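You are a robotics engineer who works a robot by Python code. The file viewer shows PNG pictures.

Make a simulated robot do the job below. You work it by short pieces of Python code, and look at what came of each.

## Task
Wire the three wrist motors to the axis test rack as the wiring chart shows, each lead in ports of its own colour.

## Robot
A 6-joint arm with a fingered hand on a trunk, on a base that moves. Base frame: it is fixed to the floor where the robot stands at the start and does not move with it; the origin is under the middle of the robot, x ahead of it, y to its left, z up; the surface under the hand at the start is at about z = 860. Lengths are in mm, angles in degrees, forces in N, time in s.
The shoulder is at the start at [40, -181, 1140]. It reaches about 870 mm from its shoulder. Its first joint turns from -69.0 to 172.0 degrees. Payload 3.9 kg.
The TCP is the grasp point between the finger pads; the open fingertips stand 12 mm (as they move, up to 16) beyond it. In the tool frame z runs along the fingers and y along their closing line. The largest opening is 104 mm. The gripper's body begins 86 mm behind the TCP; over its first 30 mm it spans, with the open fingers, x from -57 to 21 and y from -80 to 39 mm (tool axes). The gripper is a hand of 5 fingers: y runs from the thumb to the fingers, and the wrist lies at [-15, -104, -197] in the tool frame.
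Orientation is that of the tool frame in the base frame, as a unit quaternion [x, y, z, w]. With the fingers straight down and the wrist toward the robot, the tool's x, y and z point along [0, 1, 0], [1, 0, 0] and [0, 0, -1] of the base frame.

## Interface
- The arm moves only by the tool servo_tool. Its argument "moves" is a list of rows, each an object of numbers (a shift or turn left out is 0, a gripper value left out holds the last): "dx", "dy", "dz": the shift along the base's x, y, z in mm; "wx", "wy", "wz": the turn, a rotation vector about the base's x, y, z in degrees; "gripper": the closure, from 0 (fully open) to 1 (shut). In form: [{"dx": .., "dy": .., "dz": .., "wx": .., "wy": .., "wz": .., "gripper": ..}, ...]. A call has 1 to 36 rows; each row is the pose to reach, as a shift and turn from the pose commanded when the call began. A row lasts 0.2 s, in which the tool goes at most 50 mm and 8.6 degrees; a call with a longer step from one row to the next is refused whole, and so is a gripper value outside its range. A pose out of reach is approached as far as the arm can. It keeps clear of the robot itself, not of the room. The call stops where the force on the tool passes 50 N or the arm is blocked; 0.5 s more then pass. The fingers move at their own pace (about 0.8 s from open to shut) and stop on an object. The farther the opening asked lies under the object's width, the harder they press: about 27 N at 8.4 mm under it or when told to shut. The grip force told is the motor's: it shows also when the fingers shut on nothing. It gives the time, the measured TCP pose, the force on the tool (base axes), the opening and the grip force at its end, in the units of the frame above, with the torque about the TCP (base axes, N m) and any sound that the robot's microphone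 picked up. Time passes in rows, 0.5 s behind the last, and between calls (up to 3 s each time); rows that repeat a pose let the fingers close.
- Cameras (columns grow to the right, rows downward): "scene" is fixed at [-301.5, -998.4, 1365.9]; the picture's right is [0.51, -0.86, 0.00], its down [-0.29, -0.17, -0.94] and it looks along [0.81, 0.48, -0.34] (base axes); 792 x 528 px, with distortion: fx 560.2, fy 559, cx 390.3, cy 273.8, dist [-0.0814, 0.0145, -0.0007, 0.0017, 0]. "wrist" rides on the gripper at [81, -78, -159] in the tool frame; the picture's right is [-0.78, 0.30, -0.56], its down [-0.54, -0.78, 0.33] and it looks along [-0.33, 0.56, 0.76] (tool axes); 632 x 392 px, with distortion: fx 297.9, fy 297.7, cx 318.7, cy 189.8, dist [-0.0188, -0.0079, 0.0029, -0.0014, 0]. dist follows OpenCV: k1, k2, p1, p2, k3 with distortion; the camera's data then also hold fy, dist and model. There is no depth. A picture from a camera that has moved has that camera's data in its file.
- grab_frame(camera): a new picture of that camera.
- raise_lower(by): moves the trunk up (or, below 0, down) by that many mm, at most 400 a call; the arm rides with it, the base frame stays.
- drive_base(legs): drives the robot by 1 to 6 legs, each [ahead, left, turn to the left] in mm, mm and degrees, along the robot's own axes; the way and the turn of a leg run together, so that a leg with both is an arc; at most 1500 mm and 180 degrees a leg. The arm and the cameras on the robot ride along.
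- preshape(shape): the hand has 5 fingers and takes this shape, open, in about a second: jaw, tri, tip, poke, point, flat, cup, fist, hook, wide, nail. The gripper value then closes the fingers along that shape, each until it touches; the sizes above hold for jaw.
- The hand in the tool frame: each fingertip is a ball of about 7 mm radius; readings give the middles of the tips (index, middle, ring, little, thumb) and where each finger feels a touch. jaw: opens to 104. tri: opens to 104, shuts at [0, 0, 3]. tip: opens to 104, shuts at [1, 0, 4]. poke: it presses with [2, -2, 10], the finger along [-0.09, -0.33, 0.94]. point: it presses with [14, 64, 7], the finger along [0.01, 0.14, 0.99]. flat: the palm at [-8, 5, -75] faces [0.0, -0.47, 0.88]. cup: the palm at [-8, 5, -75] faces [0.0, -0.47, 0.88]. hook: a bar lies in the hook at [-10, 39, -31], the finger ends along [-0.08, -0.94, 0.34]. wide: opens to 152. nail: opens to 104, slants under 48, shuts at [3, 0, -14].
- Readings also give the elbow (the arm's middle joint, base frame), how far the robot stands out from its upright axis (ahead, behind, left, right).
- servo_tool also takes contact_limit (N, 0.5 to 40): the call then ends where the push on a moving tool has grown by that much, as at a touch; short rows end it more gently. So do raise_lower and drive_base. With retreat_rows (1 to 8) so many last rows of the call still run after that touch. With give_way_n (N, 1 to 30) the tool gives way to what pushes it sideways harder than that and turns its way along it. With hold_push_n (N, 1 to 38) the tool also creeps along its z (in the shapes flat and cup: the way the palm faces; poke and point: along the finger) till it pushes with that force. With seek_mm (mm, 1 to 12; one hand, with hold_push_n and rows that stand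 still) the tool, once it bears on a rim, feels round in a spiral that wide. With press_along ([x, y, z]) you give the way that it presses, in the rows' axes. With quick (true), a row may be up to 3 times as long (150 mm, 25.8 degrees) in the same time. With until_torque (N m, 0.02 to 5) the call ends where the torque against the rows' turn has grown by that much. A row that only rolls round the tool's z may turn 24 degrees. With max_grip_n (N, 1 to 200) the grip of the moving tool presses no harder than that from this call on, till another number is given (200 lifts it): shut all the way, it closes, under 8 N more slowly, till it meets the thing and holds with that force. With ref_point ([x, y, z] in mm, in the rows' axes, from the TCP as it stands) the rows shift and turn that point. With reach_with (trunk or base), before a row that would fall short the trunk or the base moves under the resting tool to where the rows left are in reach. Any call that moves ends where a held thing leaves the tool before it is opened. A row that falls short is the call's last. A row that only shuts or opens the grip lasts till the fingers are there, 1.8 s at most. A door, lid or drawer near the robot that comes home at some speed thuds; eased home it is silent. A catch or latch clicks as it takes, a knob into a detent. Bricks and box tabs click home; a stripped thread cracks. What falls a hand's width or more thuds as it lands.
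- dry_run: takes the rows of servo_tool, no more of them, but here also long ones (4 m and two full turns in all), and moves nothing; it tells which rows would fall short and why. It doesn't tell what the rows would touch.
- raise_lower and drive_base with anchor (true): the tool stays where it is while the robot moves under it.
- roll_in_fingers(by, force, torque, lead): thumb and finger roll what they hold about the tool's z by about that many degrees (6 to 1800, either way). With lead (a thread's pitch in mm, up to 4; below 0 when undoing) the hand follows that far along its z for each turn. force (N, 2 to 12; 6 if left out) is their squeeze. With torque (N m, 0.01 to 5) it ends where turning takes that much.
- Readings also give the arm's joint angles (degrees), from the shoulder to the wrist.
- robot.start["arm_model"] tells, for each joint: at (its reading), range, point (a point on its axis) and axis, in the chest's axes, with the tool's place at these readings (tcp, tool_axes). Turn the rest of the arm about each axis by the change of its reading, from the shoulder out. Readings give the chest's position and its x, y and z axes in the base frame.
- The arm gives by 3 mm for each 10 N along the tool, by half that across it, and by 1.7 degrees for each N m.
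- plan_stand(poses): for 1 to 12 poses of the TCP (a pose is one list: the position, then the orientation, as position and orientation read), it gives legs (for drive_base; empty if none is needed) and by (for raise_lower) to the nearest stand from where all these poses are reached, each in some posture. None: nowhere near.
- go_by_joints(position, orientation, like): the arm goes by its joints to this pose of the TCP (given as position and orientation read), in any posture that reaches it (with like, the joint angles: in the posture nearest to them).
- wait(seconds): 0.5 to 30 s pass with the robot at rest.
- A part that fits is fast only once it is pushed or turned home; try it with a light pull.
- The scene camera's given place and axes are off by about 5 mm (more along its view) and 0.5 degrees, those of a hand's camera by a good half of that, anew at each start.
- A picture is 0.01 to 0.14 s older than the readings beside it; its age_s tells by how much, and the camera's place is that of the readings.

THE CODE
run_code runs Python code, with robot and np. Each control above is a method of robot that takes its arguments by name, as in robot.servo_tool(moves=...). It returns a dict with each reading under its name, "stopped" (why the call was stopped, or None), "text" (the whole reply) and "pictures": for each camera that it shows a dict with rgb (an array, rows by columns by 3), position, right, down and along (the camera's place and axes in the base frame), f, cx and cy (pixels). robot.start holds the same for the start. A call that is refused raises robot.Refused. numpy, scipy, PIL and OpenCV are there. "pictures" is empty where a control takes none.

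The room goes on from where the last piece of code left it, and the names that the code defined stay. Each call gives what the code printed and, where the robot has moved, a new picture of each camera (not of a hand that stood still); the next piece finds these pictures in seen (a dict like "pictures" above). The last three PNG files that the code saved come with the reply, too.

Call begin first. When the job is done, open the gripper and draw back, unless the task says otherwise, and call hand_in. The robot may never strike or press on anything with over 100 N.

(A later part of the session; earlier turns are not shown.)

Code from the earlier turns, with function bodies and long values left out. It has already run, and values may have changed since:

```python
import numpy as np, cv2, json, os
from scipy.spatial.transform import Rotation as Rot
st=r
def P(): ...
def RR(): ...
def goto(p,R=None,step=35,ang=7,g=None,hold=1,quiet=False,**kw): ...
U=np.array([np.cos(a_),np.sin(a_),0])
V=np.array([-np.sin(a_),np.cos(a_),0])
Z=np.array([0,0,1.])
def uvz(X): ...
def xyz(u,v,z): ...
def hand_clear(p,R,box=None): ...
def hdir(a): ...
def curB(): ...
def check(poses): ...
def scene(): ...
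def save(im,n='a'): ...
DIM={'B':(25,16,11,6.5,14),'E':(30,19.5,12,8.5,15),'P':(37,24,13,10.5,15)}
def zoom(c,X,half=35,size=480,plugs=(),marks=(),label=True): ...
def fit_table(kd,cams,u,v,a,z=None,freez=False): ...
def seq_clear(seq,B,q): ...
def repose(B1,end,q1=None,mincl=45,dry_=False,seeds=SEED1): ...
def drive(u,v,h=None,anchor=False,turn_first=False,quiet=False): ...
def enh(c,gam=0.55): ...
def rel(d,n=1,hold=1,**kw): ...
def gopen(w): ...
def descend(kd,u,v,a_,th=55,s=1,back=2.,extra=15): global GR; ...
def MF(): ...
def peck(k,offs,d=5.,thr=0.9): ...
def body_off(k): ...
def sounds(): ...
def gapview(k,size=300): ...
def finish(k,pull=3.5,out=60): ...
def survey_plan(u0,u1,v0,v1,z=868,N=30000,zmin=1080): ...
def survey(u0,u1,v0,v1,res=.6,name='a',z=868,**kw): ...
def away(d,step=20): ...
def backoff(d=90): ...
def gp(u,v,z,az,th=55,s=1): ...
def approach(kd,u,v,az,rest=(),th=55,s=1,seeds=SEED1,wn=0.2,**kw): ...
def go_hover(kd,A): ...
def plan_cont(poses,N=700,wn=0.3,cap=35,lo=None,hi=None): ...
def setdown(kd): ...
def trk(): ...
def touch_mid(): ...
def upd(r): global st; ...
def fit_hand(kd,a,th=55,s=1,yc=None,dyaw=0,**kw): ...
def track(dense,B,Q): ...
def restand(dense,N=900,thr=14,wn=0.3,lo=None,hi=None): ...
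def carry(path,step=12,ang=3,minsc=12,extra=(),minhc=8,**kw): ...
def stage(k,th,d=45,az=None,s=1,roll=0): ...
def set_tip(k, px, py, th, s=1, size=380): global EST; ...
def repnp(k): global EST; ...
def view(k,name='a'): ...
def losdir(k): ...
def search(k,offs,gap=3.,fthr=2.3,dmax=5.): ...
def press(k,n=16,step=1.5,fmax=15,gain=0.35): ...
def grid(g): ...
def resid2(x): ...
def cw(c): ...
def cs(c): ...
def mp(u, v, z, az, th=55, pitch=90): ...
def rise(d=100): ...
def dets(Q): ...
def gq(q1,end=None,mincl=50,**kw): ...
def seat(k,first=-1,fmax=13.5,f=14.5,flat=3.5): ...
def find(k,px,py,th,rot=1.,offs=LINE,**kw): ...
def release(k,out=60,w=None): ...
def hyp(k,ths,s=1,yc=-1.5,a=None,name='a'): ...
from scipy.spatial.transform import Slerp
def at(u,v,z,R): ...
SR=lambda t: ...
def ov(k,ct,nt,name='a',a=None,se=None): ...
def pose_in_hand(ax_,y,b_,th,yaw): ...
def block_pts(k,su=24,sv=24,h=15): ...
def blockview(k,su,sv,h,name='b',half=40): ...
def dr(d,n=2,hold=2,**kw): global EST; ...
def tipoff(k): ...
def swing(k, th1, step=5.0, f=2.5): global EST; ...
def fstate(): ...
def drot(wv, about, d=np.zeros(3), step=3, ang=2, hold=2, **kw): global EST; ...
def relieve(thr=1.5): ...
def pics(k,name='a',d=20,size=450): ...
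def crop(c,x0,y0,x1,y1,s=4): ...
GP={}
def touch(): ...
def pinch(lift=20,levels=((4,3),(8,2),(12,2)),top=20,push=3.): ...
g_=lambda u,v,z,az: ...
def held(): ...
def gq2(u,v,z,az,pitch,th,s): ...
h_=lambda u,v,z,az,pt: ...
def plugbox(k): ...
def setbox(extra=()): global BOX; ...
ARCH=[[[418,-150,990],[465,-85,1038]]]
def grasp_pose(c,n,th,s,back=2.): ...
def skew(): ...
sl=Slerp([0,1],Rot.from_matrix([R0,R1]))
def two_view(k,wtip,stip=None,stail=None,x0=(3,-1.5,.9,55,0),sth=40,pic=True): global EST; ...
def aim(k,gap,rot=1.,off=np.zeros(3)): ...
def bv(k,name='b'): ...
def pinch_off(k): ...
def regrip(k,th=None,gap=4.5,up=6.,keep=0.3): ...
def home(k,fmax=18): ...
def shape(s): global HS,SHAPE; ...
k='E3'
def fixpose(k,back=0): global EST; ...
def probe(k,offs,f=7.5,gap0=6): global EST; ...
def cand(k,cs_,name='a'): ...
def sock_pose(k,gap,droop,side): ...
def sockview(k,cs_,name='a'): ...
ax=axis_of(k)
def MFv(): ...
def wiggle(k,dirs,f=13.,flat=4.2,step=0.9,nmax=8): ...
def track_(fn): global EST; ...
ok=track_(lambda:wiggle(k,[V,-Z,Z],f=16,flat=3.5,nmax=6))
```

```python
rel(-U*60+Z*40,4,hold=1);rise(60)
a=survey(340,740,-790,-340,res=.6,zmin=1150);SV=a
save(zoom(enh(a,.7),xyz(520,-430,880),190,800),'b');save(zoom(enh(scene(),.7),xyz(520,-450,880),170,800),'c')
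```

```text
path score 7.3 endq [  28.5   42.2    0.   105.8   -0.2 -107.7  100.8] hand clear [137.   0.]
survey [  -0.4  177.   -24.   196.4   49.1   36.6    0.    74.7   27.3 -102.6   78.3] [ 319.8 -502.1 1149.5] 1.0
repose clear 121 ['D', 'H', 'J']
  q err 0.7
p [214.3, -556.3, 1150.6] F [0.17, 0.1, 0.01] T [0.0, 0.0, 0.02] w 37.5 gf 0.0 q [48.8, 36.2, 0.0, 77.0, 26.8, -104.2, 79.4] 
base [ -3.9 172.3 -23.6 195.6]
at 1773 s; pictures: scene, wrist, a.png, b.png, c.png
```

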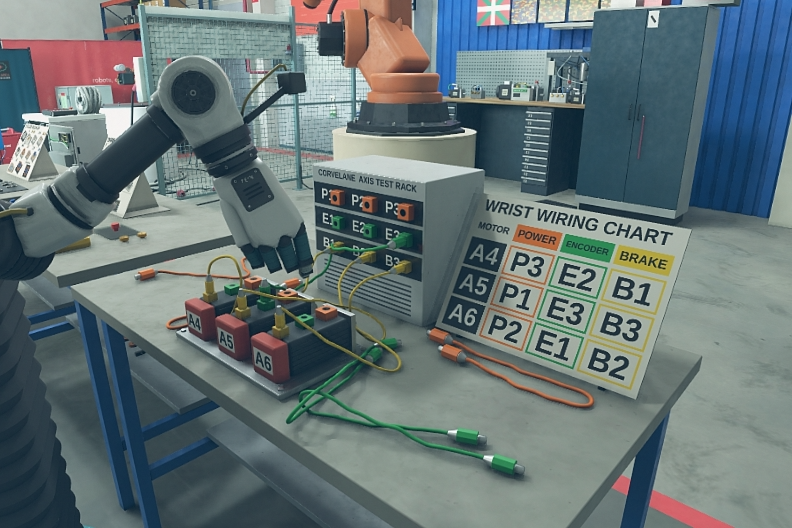

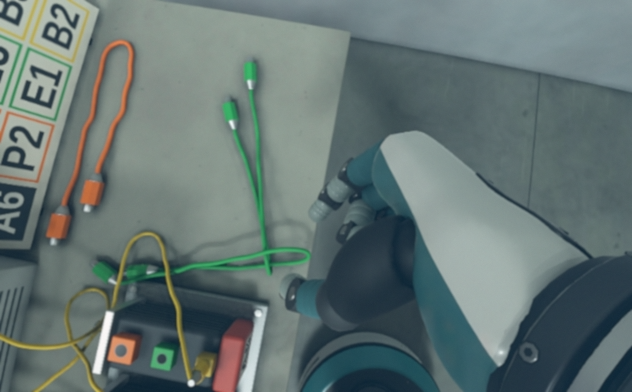

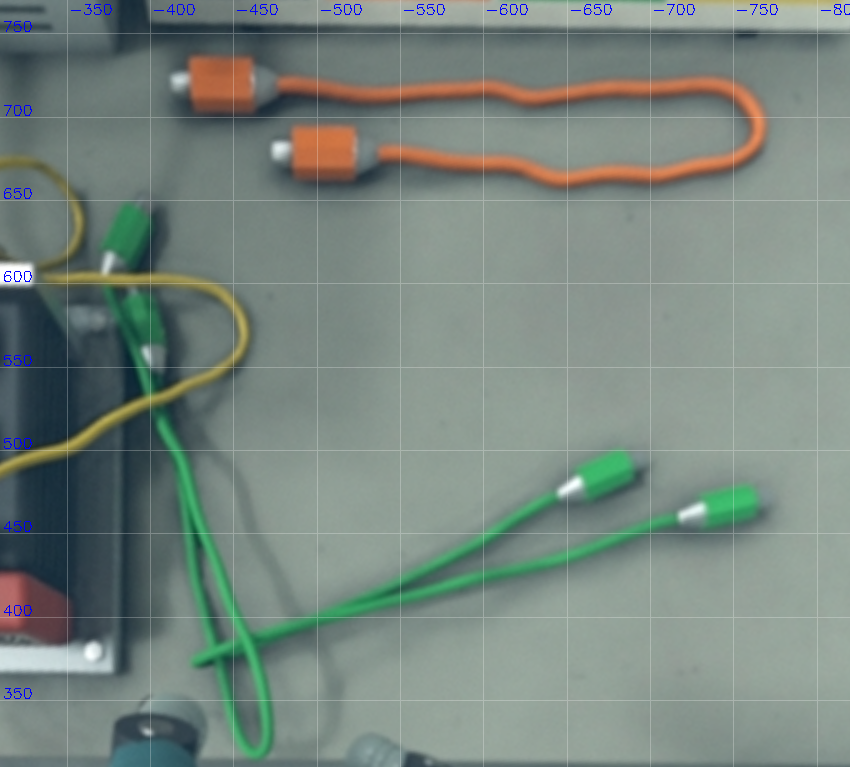

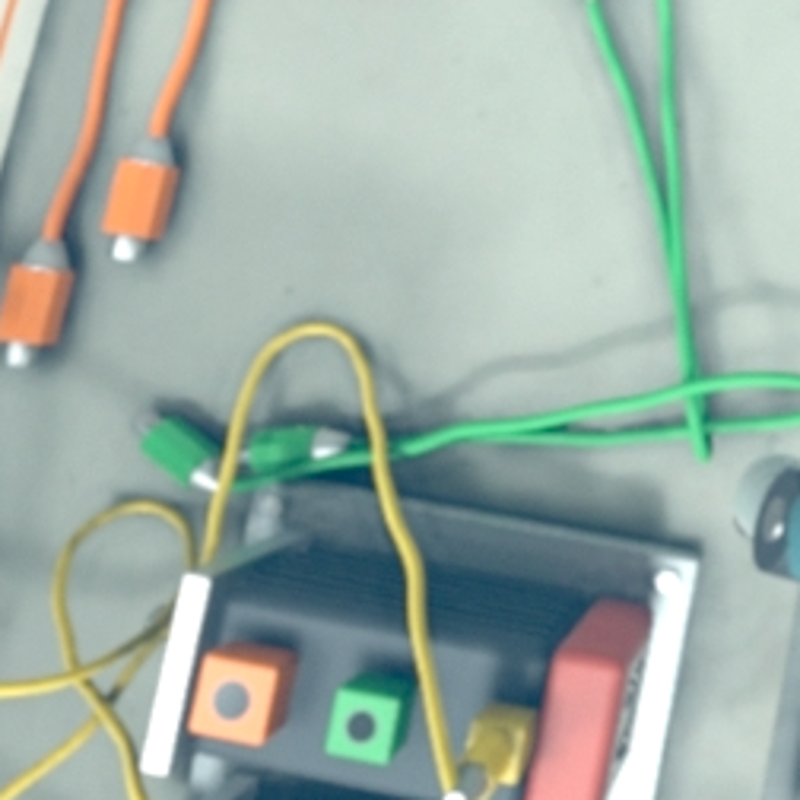

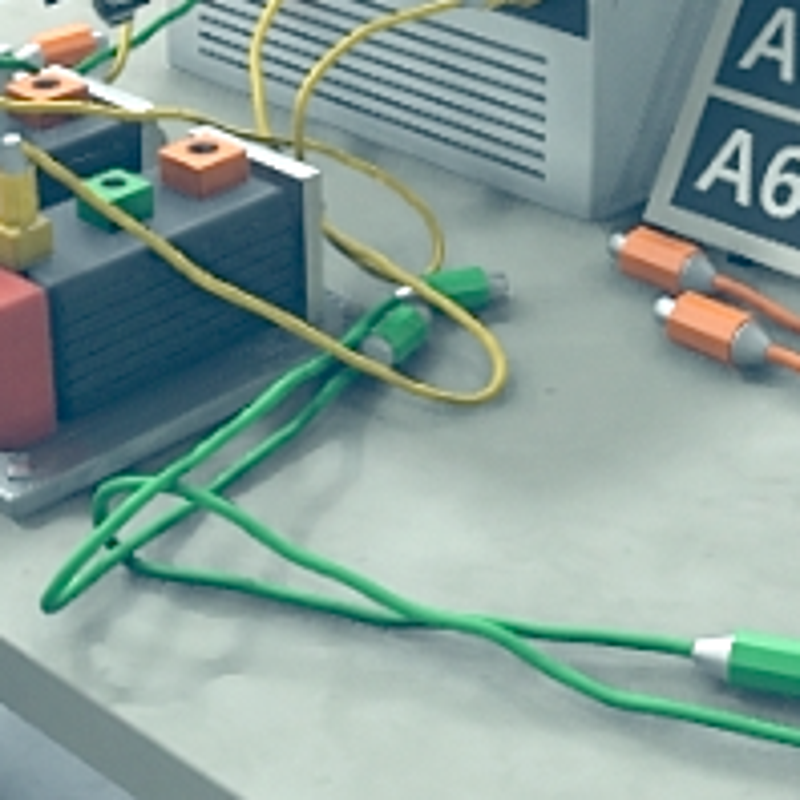

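```python
x,_=fit_table('E',[SV],632,-388,-28);print(x);u,v,az=x[:3]
for th in(60,70,80,88): print(th,[np.round(hand_clear(*gp(u,v,871,az,th,s))) for s in(1,-1)])
th=80
A=approach('E',u,v,az,[gp(620,-520,920,-28,th,-1),gp(570,-580,1100,-35,th,-1)],th=th,s=-1,N=2500,lo=[-200,-600,-40,-60]);print(A[0],A[2])
print(hand_clear(*A[3]),hand_clear(*A[4]))
```

```text
[ 624.2 -386.1  -22.4  871.2]
60 [array([-19.,  15.]), array([ 4., 18.])]
70 [array([-18.,  22.]), array([18.,  4.])]
80 [array([-30.,  22.]), array([19.,  0.])]
88 [array([-31.,  22.]), array([19.,  0.])]
hand clear [19.  0.]
stand [ -83.4 -365.    26.4  194.1] score 31.4 q0 [ 44.1  19.1   0.   71.2  36.2 -83.6 -47.4] q1 [ 20.4  59.9   0.   97.9  68.  -76.3 -23.9]
[ -83.4 -365.    26.4  194.1] 31.363347147286106
(np.float64(24.268416400795864), 10) (np.float64(18.4290702081973), 5)
at 1773 s; pictures: none, as the robot has not moved
```

```python
go_hover('E',A);descend('E',u,v,az,th=th,s=-1,back=0,extra=10)
```

```text
repose clear -15 ['J', 'D', 'H']
Traceback (most recent call last):
  File "code206", line 1, in <module>
    go_hover('E',A);descend('E',u,v,az,th=th,s=-1,back=0,extra=10)
    ~~~~~~~~^^^^^^^
  File "code71", line 10, in go_hover
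    repose(B,pre,Q);sc,hc=check([hv]);assert sc>5
    ~~~~~~^^^^^^^^^
  File "code25", line 34, in repose
    print('repose clear',round(best[0]),[k for k,v in best[2]]);assert best[0]>mincl
                                                                       ^^^^^^^^^^^^^
AssertionError
at 1773 s; pictures: none, as the robot has not moved
```

```python
def go_hover(kd,A,up=0):
    B,Q,sc,pre,hv=A;assert sc>10
    for up in([up] if up else [0,80,150,220]):
        e=(pre[0]+up*Z-0.4*up*U,pre[1])
        try: repose(B,e,Q,dry_=True);break
        except AssertionError: e=None
    if e is None:
        backoff(130);e=(pre[0]+80*Z-30*U,pre[1])
    repose(B,e,Q);sc,hc=check([pre,hv]);assert sc>5
    goto(*pre,quiet=True);goto(*hv,g=gopen(DIM[kd][1]+26),step=20,hold=2,quiet=True,contact_limit=None) if False else (goto(*pre,quiet=True),goto(*hv,g=gopen(DIM[kd][1]+22),step=20,hold=2,quiet=True))
go_hover('E',A);descend('E',u,v,az,th=th,s=-1,back=0,extra=10)
```

```text
repose clear -15 ['J', 'D', 'H']
repose clear 63 ['J', 'D', 'H']
repose clear 63 ['J', 'D', 'H']
  q err 0.4
p [506.3, -491.6, 1105.3] F [0.39, -0.05, 0.04] T [0.01, -0.02, -0.04] w 37.5 gf 0.0 q [45.7, 18.9, 0.0, 85.1, 35.9, -96.5, -39.3] 
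base [ -91.8 -369.9   26.2  195.6]
path score 19.6 endq [ 35.7  16.8   0.   64.3  36.6 -69.8 -54. ] hand clear [18.  5.]
plug [ 624.4 -386.7  -21.7  871.2]
plug [ 623.2 -386.1  -19.   871.2]
at 1795 s; pictures: scene, wrist, a.png
```

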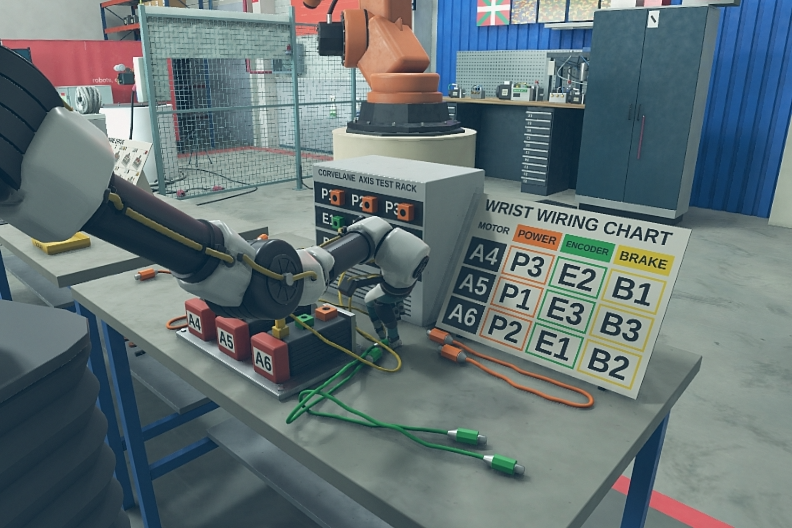

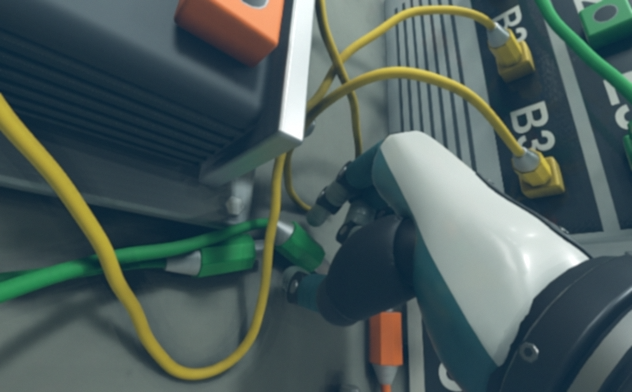

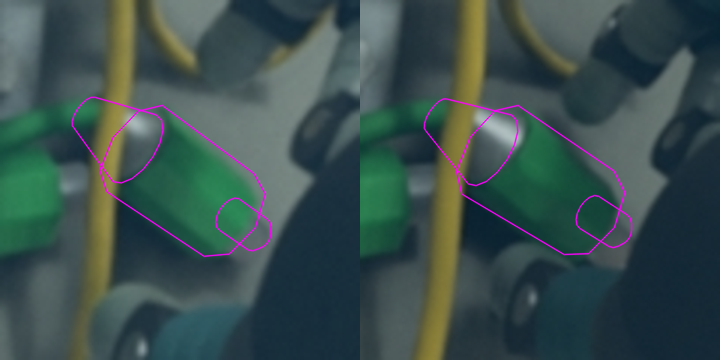

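```python
GR.update(c=xyz(623.8,-386.4,871.2),n=hdir(-23));pinch(lift=6,top=14,push=0)
```

```text
touch z [869.3 921.3 872.5] ['touch: [[3.0, 24.3, 12.1], -, -, -, -]'] [0.3, 1.0, 0.4]
4 13.6 4.1 876.2 [ 0.1 30.4  2. ] [ 0.2 -1.2  2.9]
8 13.5 8.2 876.1 [-0.8 29.   0.6] [ 0.7 -0.5  3.6]
12 12.9 11.7 876.1 [-0.5 28.5  1.4] [ 0.6 -0.2  3.2]
13.0 12.0 13.1 878.3 [-0.5 28.5  1.4] [ 0.6 -0.2  3.2]
14 11.7 13.7 878.4 [-0.5 28.5  1.4] [ 0.6 -0.2  3.2]
[ 1.3 28.3  2.9] [ 1.5 -0.3  4. ]
p [537.1, -501.1, 883.5] F [-0.02, 0.29, -0.06] T [-0.01, 0.0, -0.01] w 11.3 gf 14.0 q [44.3, 14.3, 0.0, 46.8, 33.3, -63.4, -59.5] 
   > touch: [[2.6, 10.3, 4.9], -, -, -, [1.0, -10.5, 3.9]]
in hand [  8.2  -5.5   1.   79.9 -20.4]
['touch: [[1.6, 9.9, 5.1], -, -, -, [2.3, -10.2, 3.4]]'] 11.4 13.8
at 1809 s; pictures: scene, wrist, a.png
```

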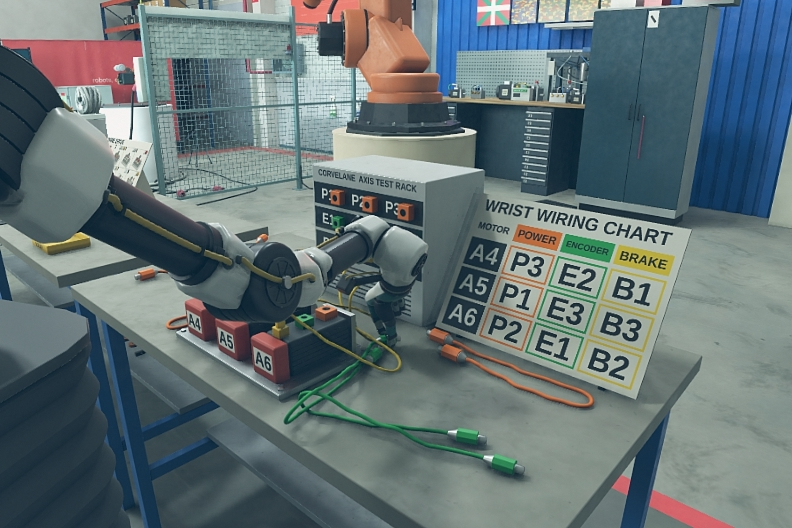

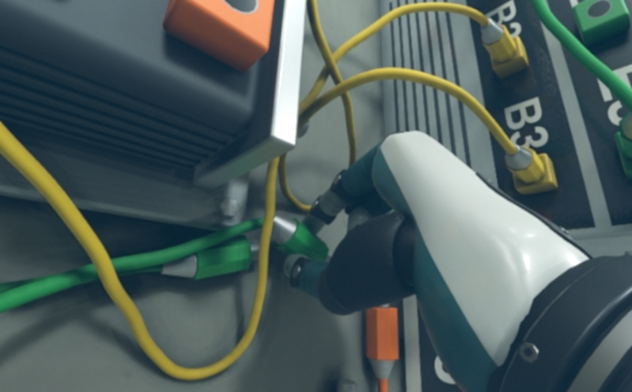

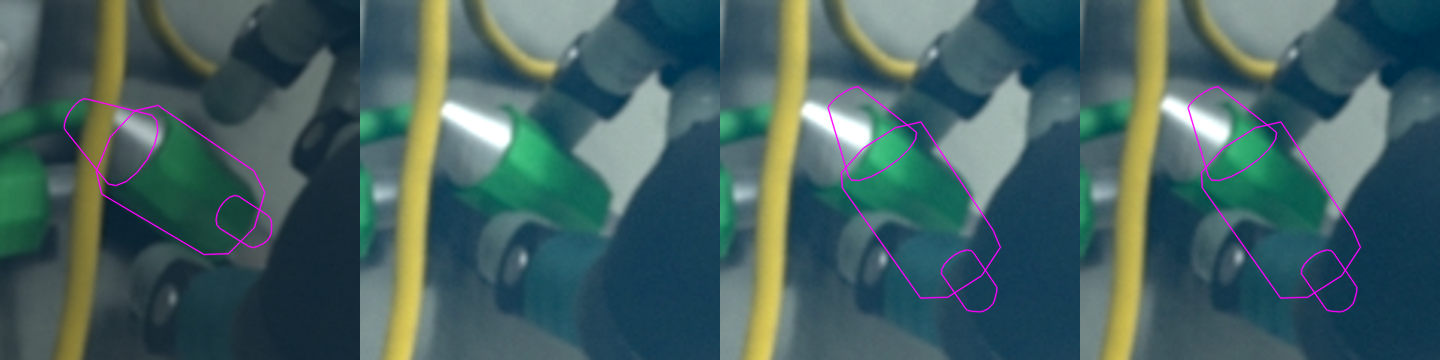

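```python
g_=lambda u,v,z,az,pt=0:gq2(u,v,z,az,pt,80,-1)
ok=carry([g_(635,-420,897,-23),g_(620,-520,905,-28),g_(580,-590,960,-35),g_(560,-600,1080,-40,-15)],extra=[g_(550,-590,1250,-40,-35)],minsc=10,wn=.5,lo=[-200,-600,-40,-60]);print(ok,MF(),touch())
save(held())
```

```text
restand [-154.1 -333.3   25.8  195. ] covers 5 / 5 score 32.3
anchor score 30.7 1 ((0, 1), (2,), (3,)) [ 24.2  51.2   0.   88.5  47.9 -69.9 -34.1]
base [-152.6 -335.4   26.   196.1] drift [-0.1 -0.1 -1.2] q [22.4, 52.7, 0.0, 90.9, 48.1, -69.7, -32.0] w 12.9
True [-0.9  0.3  0.2] ['touch: [[1.1, 8.6, 3.6], -, -, -, [1.1, -10.7, 2.9]]']
at 1821 s; pictures: scene, wrist, a.png
```

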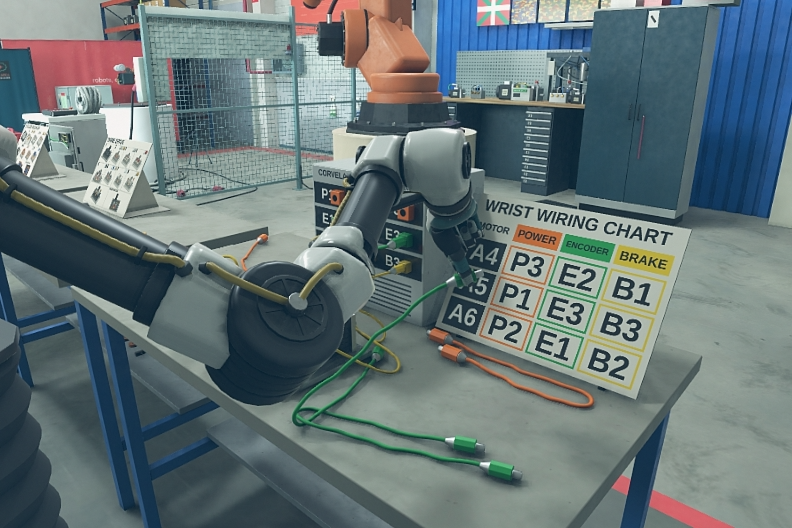

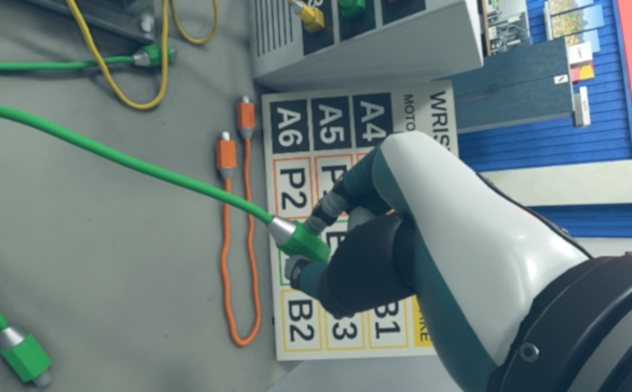

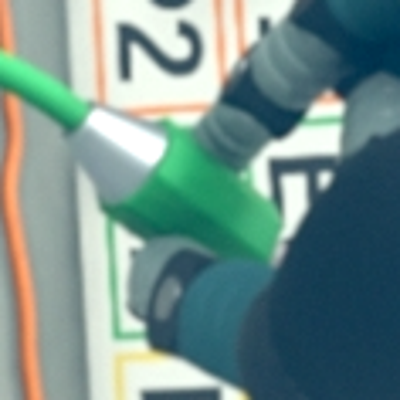

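```python
ok=carry([g_(550,-600,1230,-40,-35),g_(540,-600,1340,-40,-50)],extra=[g_(540,-600,1480,-40,-65)],minsc=10,wn=.5,lo=[-200,-500,-40,-60]);print(ok,MF(),touch())
save(np.hstack([zoom(enh(scene(),.8),xyz(480,-520,950),220,700),cv2.resize(held(),(700,700))]))
```

```text
p [410.6, -691.7, 1343.8] F [-0.2, -0.14, -0.5] T [0.01, -0.01, 0.01] w 12.8 gf 14.3 q [38.7, 53.9, 0.0, 112.6, 26.5, -86.5, -39.2] 
   > touch: [[1.2, 8.8, 3.7], -, -, -, [1.2, -10.8, 2.6]]
True [-0.2 -0.2 -0.5] ['touch: [[1.2, 8.8, 3.7], -, -, -, [1.2, -10.8, 2.6]]']
at 1829 s; pictures: scene, wrist, a.png
```

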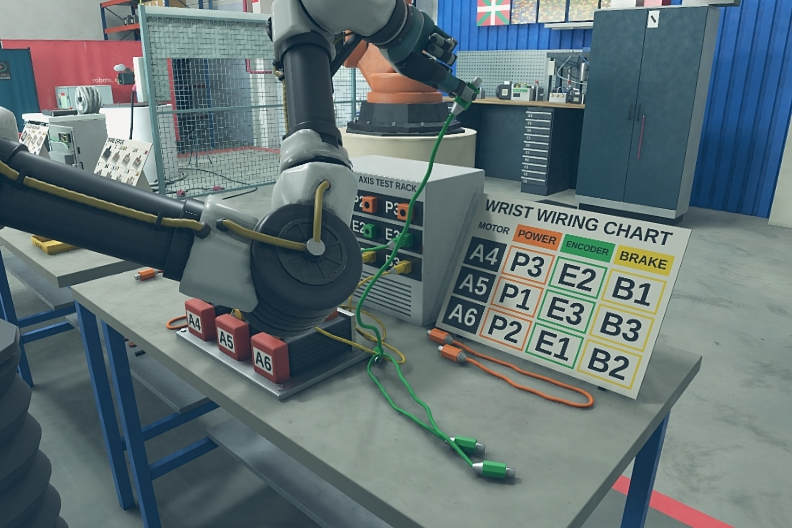

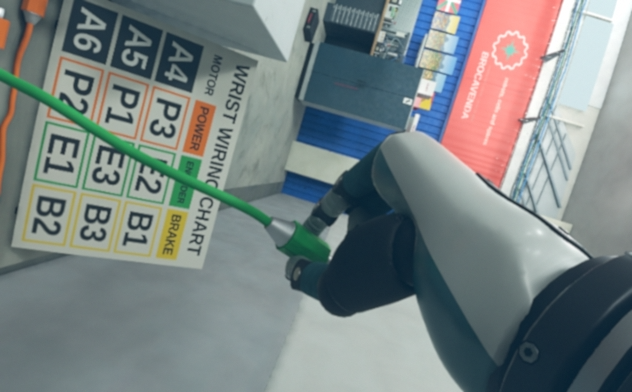

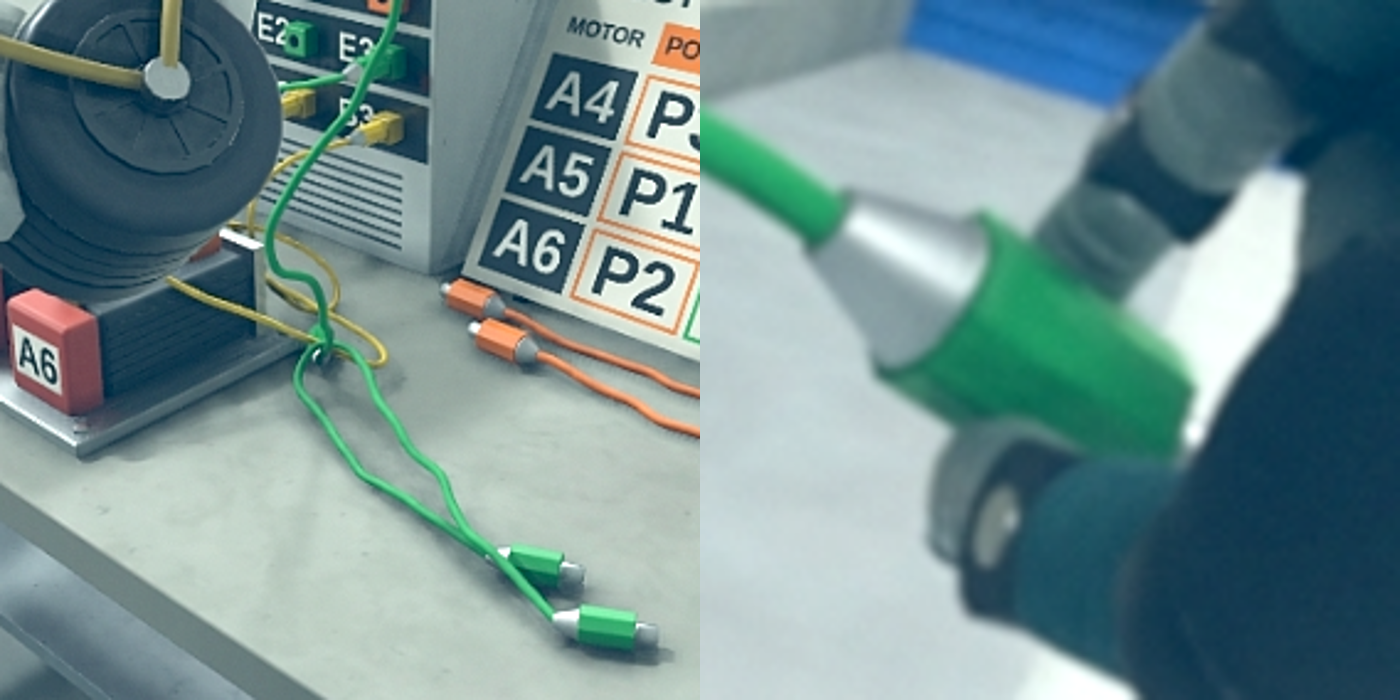

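```python
ok=carry([g_(540,-600,1420,-40,-60),g_(540,-600,1490,-40,-68)],minsc=10,wn=.5,lo=[-200,-500,-40,-60]);print(ok,MF(),touch())
save(zoom(enh(scene(),.8),xyz(480,-520,980),220,700))
```

```text
p [412.6, -690.2, 1490.6] F [-0.04, 0.04, -0.57] T [-0.01, -0.02, 0.02] w 12.8 gf 14.2 q [62.6, 37.9, 0.0, 106.0, 8.6, -90.8, -67.6] 
   > touch: [[0.8, 8.8, 4.3], -, -, -, [0.0, -10.9, 3.0]]
True [-0.   0.  -0.6] ['touch: [[0.8, 8.8, 4.3], -, -, -, [0.0, -10.9, 3.0]]']
at 1833 s; pictures: scene, wrist, a.png
```

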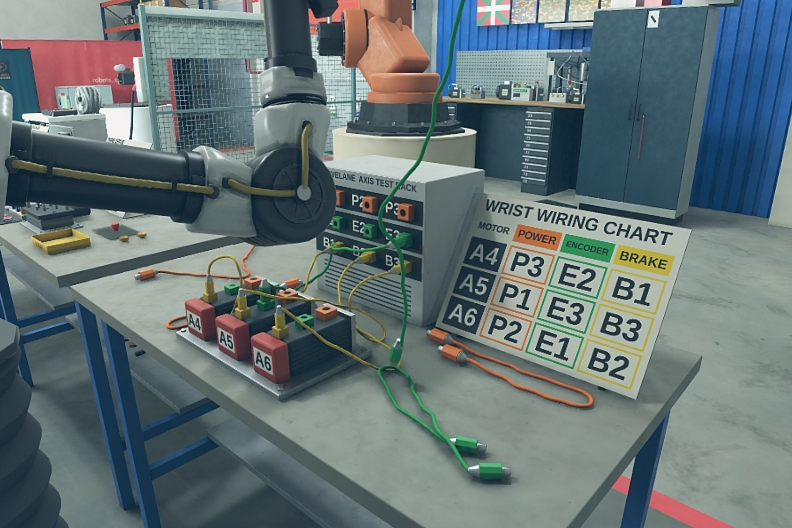

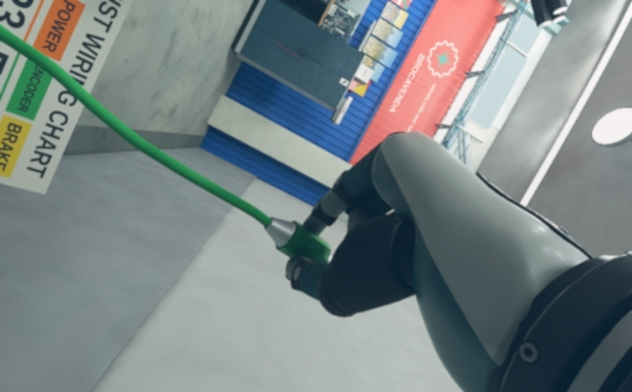

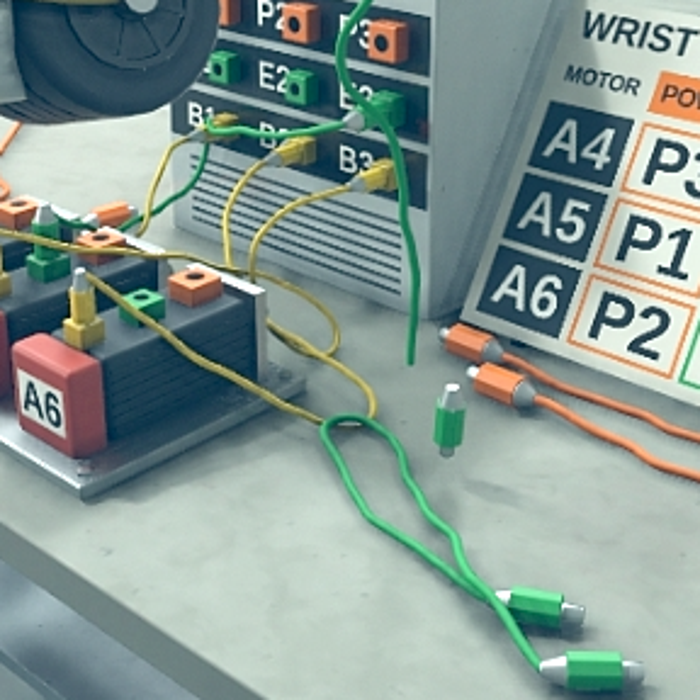

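```python
ok=carry([g_(530,-580,1660,-40,-75)],minsc=8,wn=.5,lo=[-200,-500,-40,-60]);print(ok,MF(),touch())
upd(robot.wait(seconds=3));s0=zoom(enh(scene(),.8),xyz(520,-560,1100),150,450)
b=curB();q=np.array(st['joint angles'],float);B1=b.copy();B1[1]+=780;B1[0]-=0
c=seq_clear([('D',B1[:2])],b,q);print(c,b);save(s0)
```

```text
p [404.9, -668.4, 1662.9] F [0.39, 0.14, -0.88] T [-0.02, 0.02, 0.01] w 12.8 gf 13.3 q [95.2, 20.5, 0.0, 82.3, -8.6, -90.9, -88.5] 
   > touch: [[1.2, 9.7, 4.2], -, -, -, [1.1, -11.0, 3.7]]
True [ 0.4  0.2 -0.9] ['touch: [[1.2, 9.7, 4.2], -, -, -, [1.1, -11.0, 3.7]]']
289.1566367377195 [-152.5 -335.4   26.   195.7]
at 1844 s; pictures: scene, wrist, a.png
```

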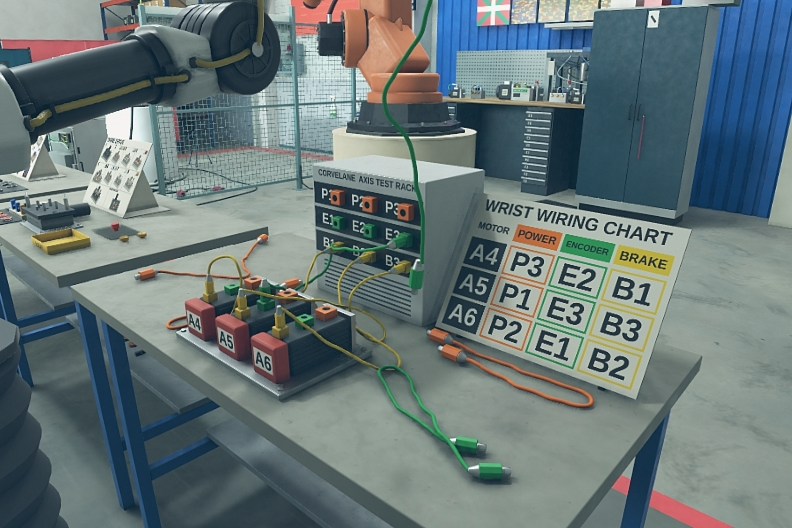

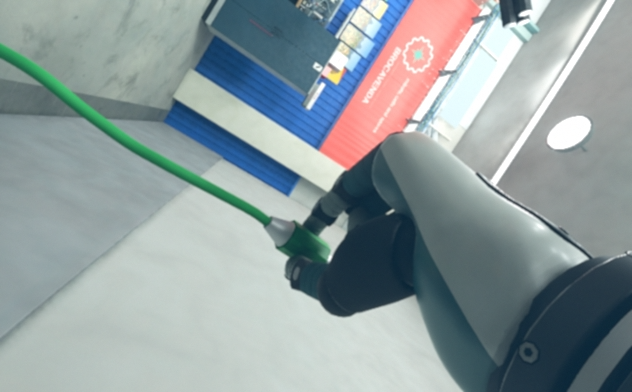

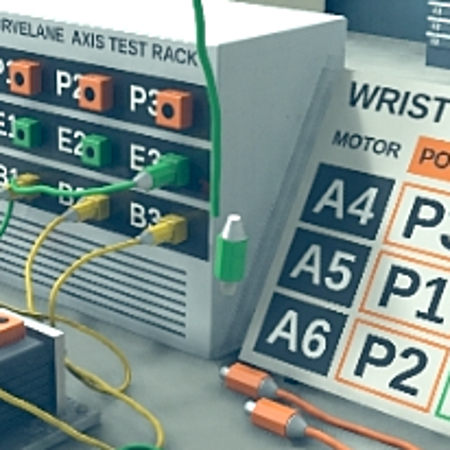

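```python
drive(B1[0],B1[1],quiet=True);print(uvz(P()),touch(),st['stopped']);upd(robot.wait(seconds=2))
ok=carry([g_(470,220,1580,-40,-75),g_(465,220,1470,-40,-72),g_(470,110,1400,-38,-62),g_(480,50,1330,-32,-50)],extra=[g_(600,70,1180,-20,-30)],minsc=8,wn=.5);print(ok,MF(),touch())
save(zoom(enh(scene(),.8),xyz(560,100,1030),300,900))
```

```text
[ 524.3  196.9 1661.4] ['touch: [[1.4, 8.7, 3.7], -, -, -, [0.6, -10.8, 2.9]]'] None
restand [-191.9  408.9   16.1  195. ] covers 13 / 13 score 25.3
anchor score 15.6 1 ((0, 1), (2,), (3,)) [ 68.3   4.    0.  103.1 -15.1 -87.2 -82.1]
base [-193.2  410.8   16.2  195.7] drift [0.8 4.3 0. ] q [68.7, 1.8, 0.0, 103.4, -17.3, -87.7, -83.0] w 11.7
p [477.2, -43.0, 1332.4] F [0.01, 0.24, -0.1] T [0.0, -0.01, 0.01] w 11.7 gf 13.7 q [36.1, 60.2, 0.0, 108.1, 46.4, -71.7, -49.4] 
   > touch: [[1.4, 9.5, 3.6], -, -, -, [2.3, -10.2, 3.3]]
True [-0.   0.2 -0.1] ['touch: [[1.4, 9.5, 3.6], -, -, -, [2.3, -10.2, 3.3]]']
at 1872 s; pictures: scene, wrist, a.png
```

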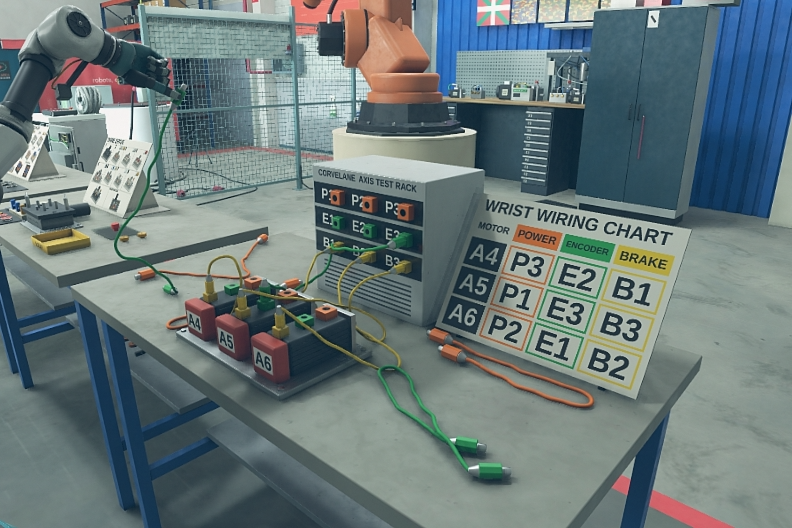

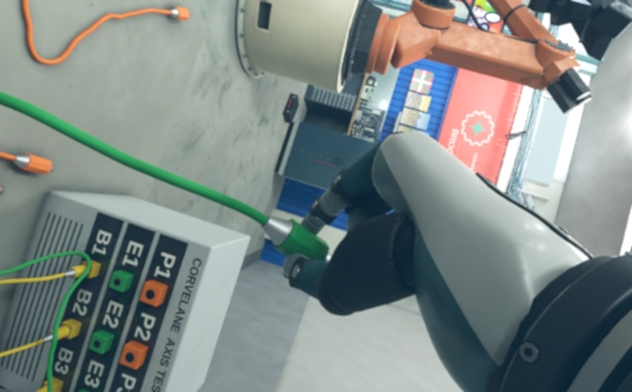

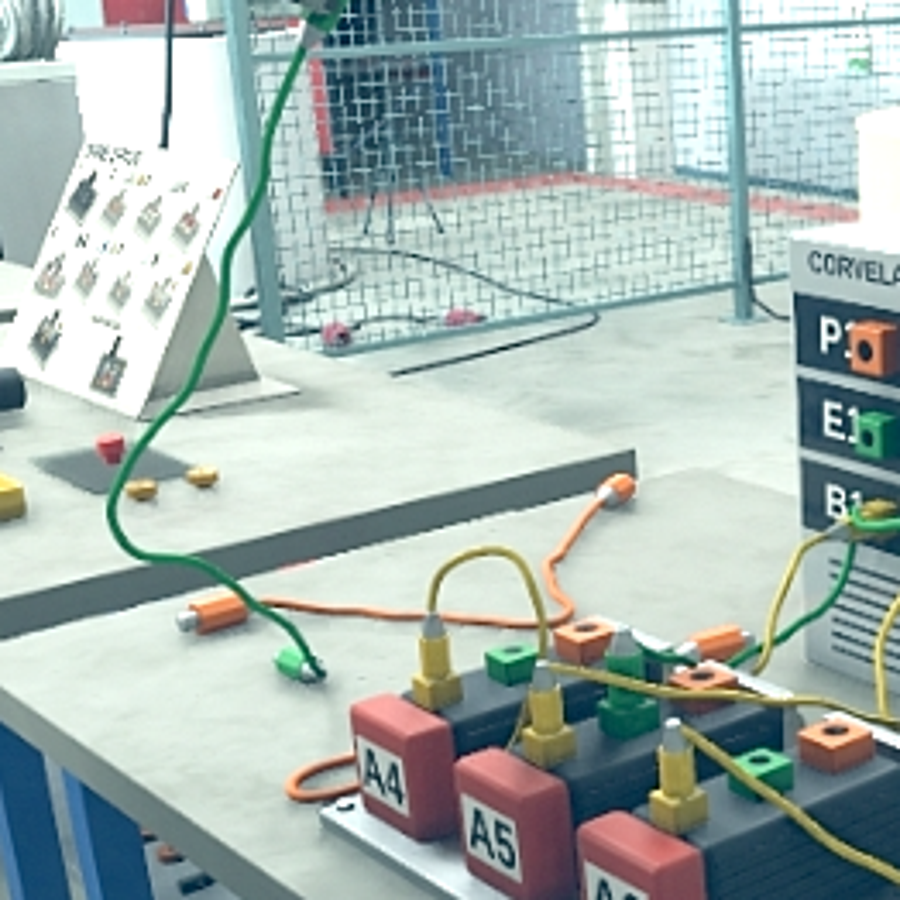

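```python
ok=carry([g_(620,70,1200,-20,-32),g_(760,130,1030,-8,-10),g_(820,150,910,0,0)],extra=[g_(820,150,872,0,0)],minsc=8,wn=.5);print(ok,MF(),touch())
save(np.hstack([zoom(enh(scene(),.8),xyz(620,150,920),230,700),cv2.resize(held(),(700,700))]))
```

```text
restand [-60.4 387.8   6.  164.1] covers 8 / 16 score 18.5
anchor score 15.5 1 ((2,), (3,), (0, 1)) [ 38.3  58.9   0.  128.5  51.5 -83.1 -39.8]
base [-62.7 381.3   5.6 167.4] drift [-1.6 -1.   0. ] q [39.6, 54.6, 0.0, 129.0, 48.8, -86.7, -41.5] w 12.6
restand [ 20.  144.3  38.6 178.7] covers 5 / 8 score 21.4
anchor score 14.6 1 ((3,), (0, 1), (2,)) [ 10.9  64.    0.  114.7  54.6 -66.8 -24. ]
base [ 19.7 154.9  38.4 177.3] drift [-0.8  0.1  1. ] q [8.2, 68.4, 0.0, 116.6, 56.2, -63.8, -21.3] w 12.1
restand [ 20.   56.4  62.3 103.4] covers 3 / 3 score 14.3
anchor score 11.1 1 ((0, 1), (2,), (3,)) [ -1.1  83.    0.   79.3  96.9 -48.6 -44.7]
base [ 21.2  53.   62.3 103.8] drift [0.7 2.3 1.6] q [-14.4, 94.7, 0.0, 81.1, 111.6, -37.4, -46.6] w 11.8
p [833.5, -13.4, 912.7] F [0.07, -0.12, -0.46] T [0.01, -0.01, 0.02] w 11.7 gf 13.9 q [31.0, 59.9, 0.0, 55.1, 76.8, -71.3, -63.5] 
   > touch: [[-0.4, 9.7, 4.5], -, -, -, [0.6, -11.0, 2.8]]
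True [ 0.1 -0.1 -0.5] ['touch: [[-0.4, 9.7, 4.5], -, -, -, [0.6, -11.0, 2.8]]']
at 1914 s; pictures: scene, wrist, a.png
```

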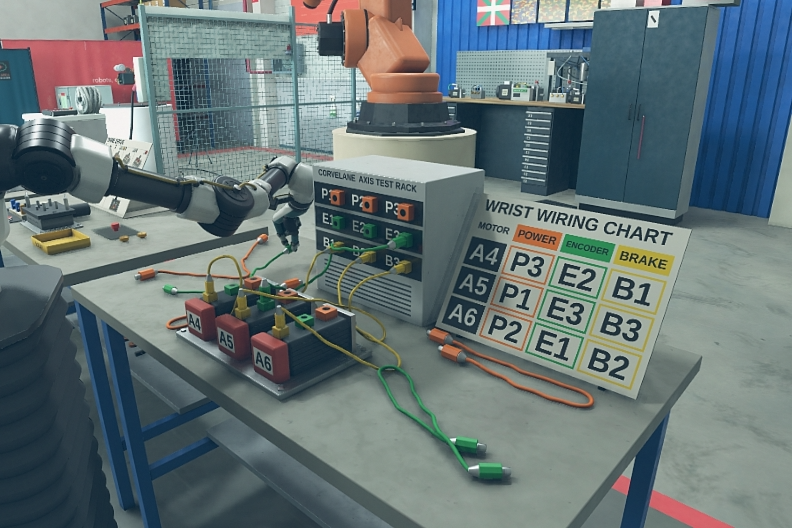

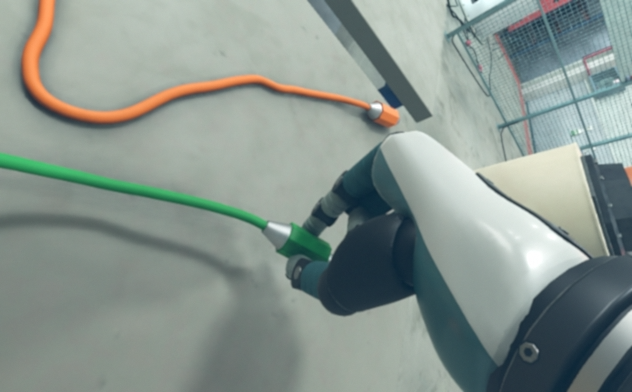

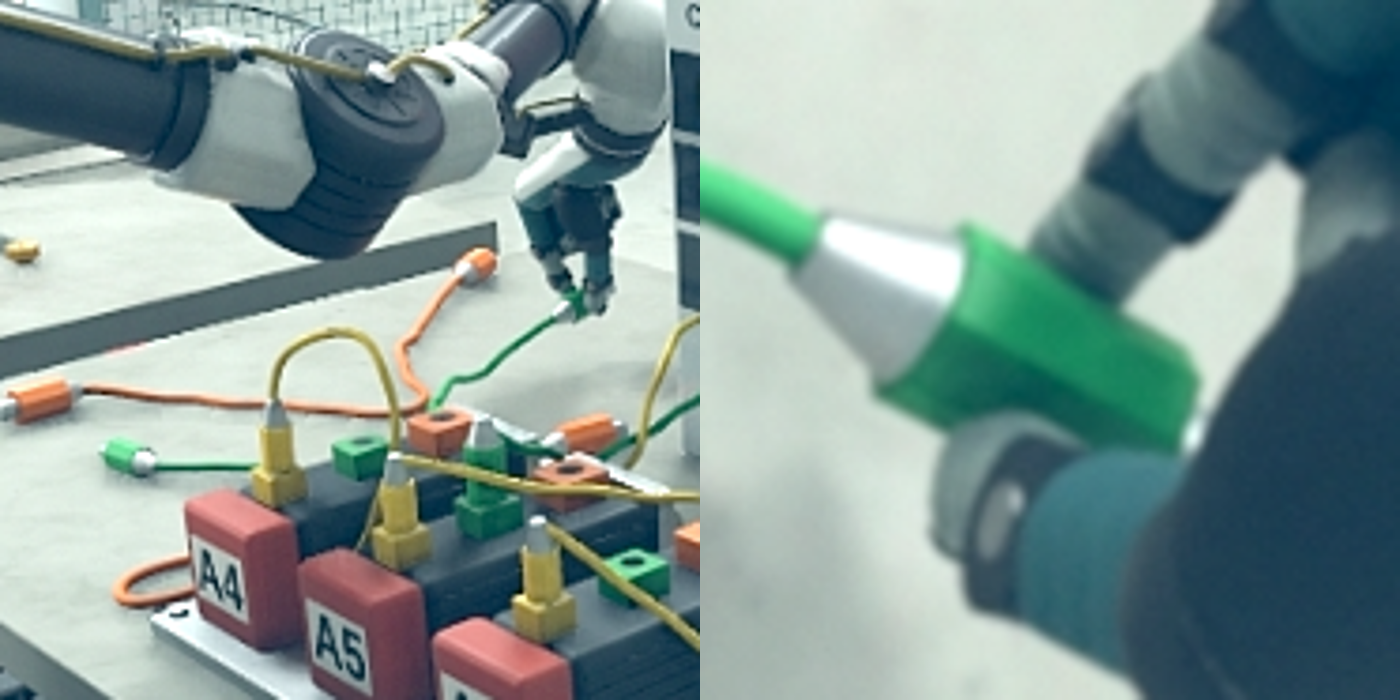

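```python
def setdown(kd):
    rel(-45*Z,22,contact_limit=2.5);print(uvz(P()),st['stopped'] is not None);W=DIM[kd][1]
    upd(robot.servo_tool(moves=[{'gripper':gopen(w)} for w in(W-6,W-2,W+2,W+8,W+14,W+20,W+20)]));rel(40*Z,3);print(sounds())
    sc,hc=check([(P()+80*Z,RR())])
    if sc>3: rel(80*Z,3)
setdown('E');rise(60)
a=survey(400,880,-20,280,res=.6);SV=a
```

```text
[819.  149.8 877. ] True
[]
path score 21.8 endq [ 38.7  62.4   0.   57.9  74.2 -80.  -58.8] hand clear [43. 21.]
path score 21.6 endq [ 46.5  63.4   0.   59.   71.3 -87.6 -56.2] hand clear [47. 21.]
survey [ -75.   192.4   47.7  103.5    7.3  112.1    0.    83.7  129.5  -87.7 -110.4] [ 597.2   76.1 1190.8] 1.0
repose clear 70 ['J', 'D', 'H']
  gj err 0.7  gj err 0.6
p [601.8, -40.9, 1189.8] F [-0.19, -0.18, 0.01] T [0.04, 0.01, -0.01] w 36.9 gf 0.1 q [7.9, 113.2, 0.0, 85.4, 129.9, -87.3, -108.9] 
base [-73.8 191.   47.9 102.1]
at 1934 s; pictures: scene, wrist, a.png
```

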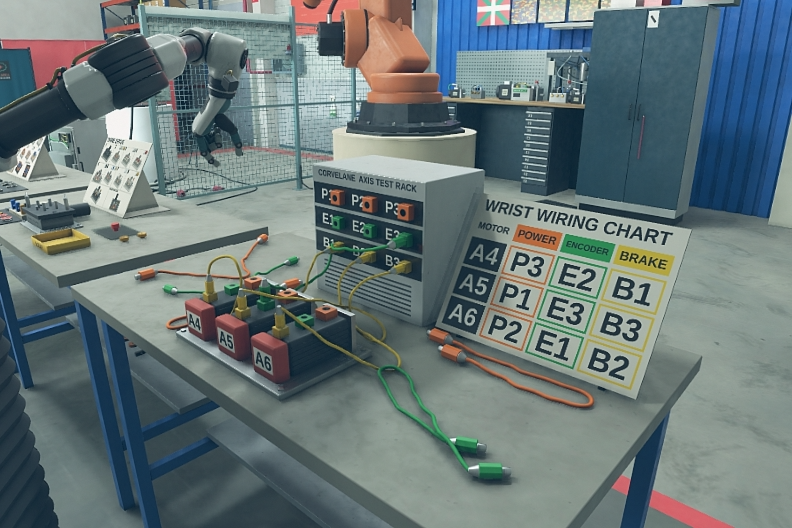

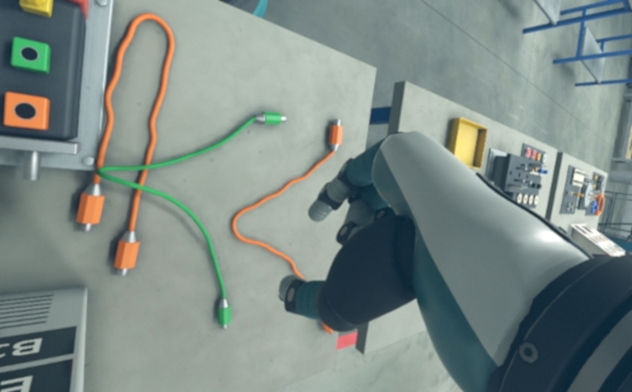

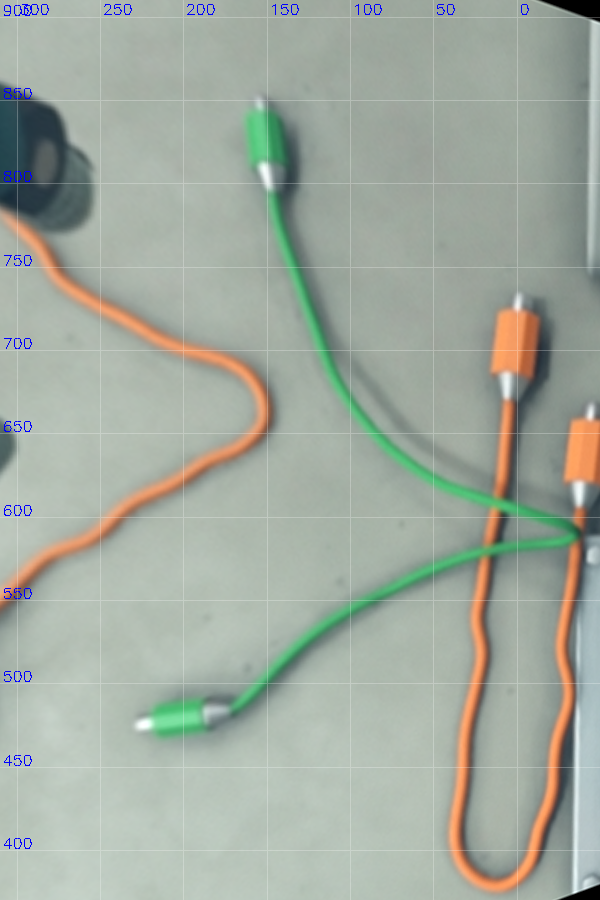

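```python
setbox();k='A4E'
print(' '.join('%d:%d'%(az,hand_clear(*stage(k,54,-16,az))[0]) for az in range(150,215,5)))
x,_=fit_table('E',[SV],825,150,8);print(x);GP['g1']=x[:3]
x,_=fit_table('E',[SV],479,202,98);print(x);u,v,az=x[:3]
def mkslerp(R0,R1):
    global sl
    sl=Slerp([0,1],Rot.from_matrix([R0,R1]))
mkslerp(gp(0,0,0,az,50)[1],mp(0,0,0,180,52)[1])
A=approach('E',u,v,az,[at(475,150,1000,SR(.3)),at(476,20,1130,SR(.8))],th=50,N=2500);print(A[0],A[2])
go_hover('E',A);descend('E',u,v,az,th=50,back=2,extra=12)
```

```text
150:-2 155:1 160:5 165:9 170:11 175:11 180:10 185:10 190:7 195:3 200:0 205:-5 210:-8
[821.2 149.4  10.4 871.2]
[480.1 198.1  99.9 871.2]
hand clear [ 8. 12.]
stand [-200.   265.1   17.4  155. ] score 40.5 q0 [ 37.2  23.1   0.   81.3  50.7 -74.5  21.2] q1 [ 29.2  54.4   0.   97.7  75.2 -66.6 -58.7]
[-200.   265.1   17.4  155. ] 40.503996334878494
repose clear 121 ['J', 'H', 'T', 'D', 'J']
repose clear 121 ['J', 'D', 'H', 'T', 'J']
  gj err 2.3  gj err 6.7
  q err 0.8
p [507.3, 97.4, 1024.0] F [-0.17, -0.38, 0.02] T [-0.01, -0.02, 0.02] w 36.9 gf 0.1 q [36.1, 23.7, 0.0, 83.0, 50.9, -74.8, 22.2] 
base [-199.9  266.3   17.7  156.7]
path score 40.9 endq [ 29.5  22.8   0.   73.1  55.  -62.7  10.3] hand clear [48. 12.]
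plug [478.9 199.   96.6 871.2]
plug [481.2 199.9  96.7 871.2]
at 1953 s; pictures: scene, wrist, a.png
```

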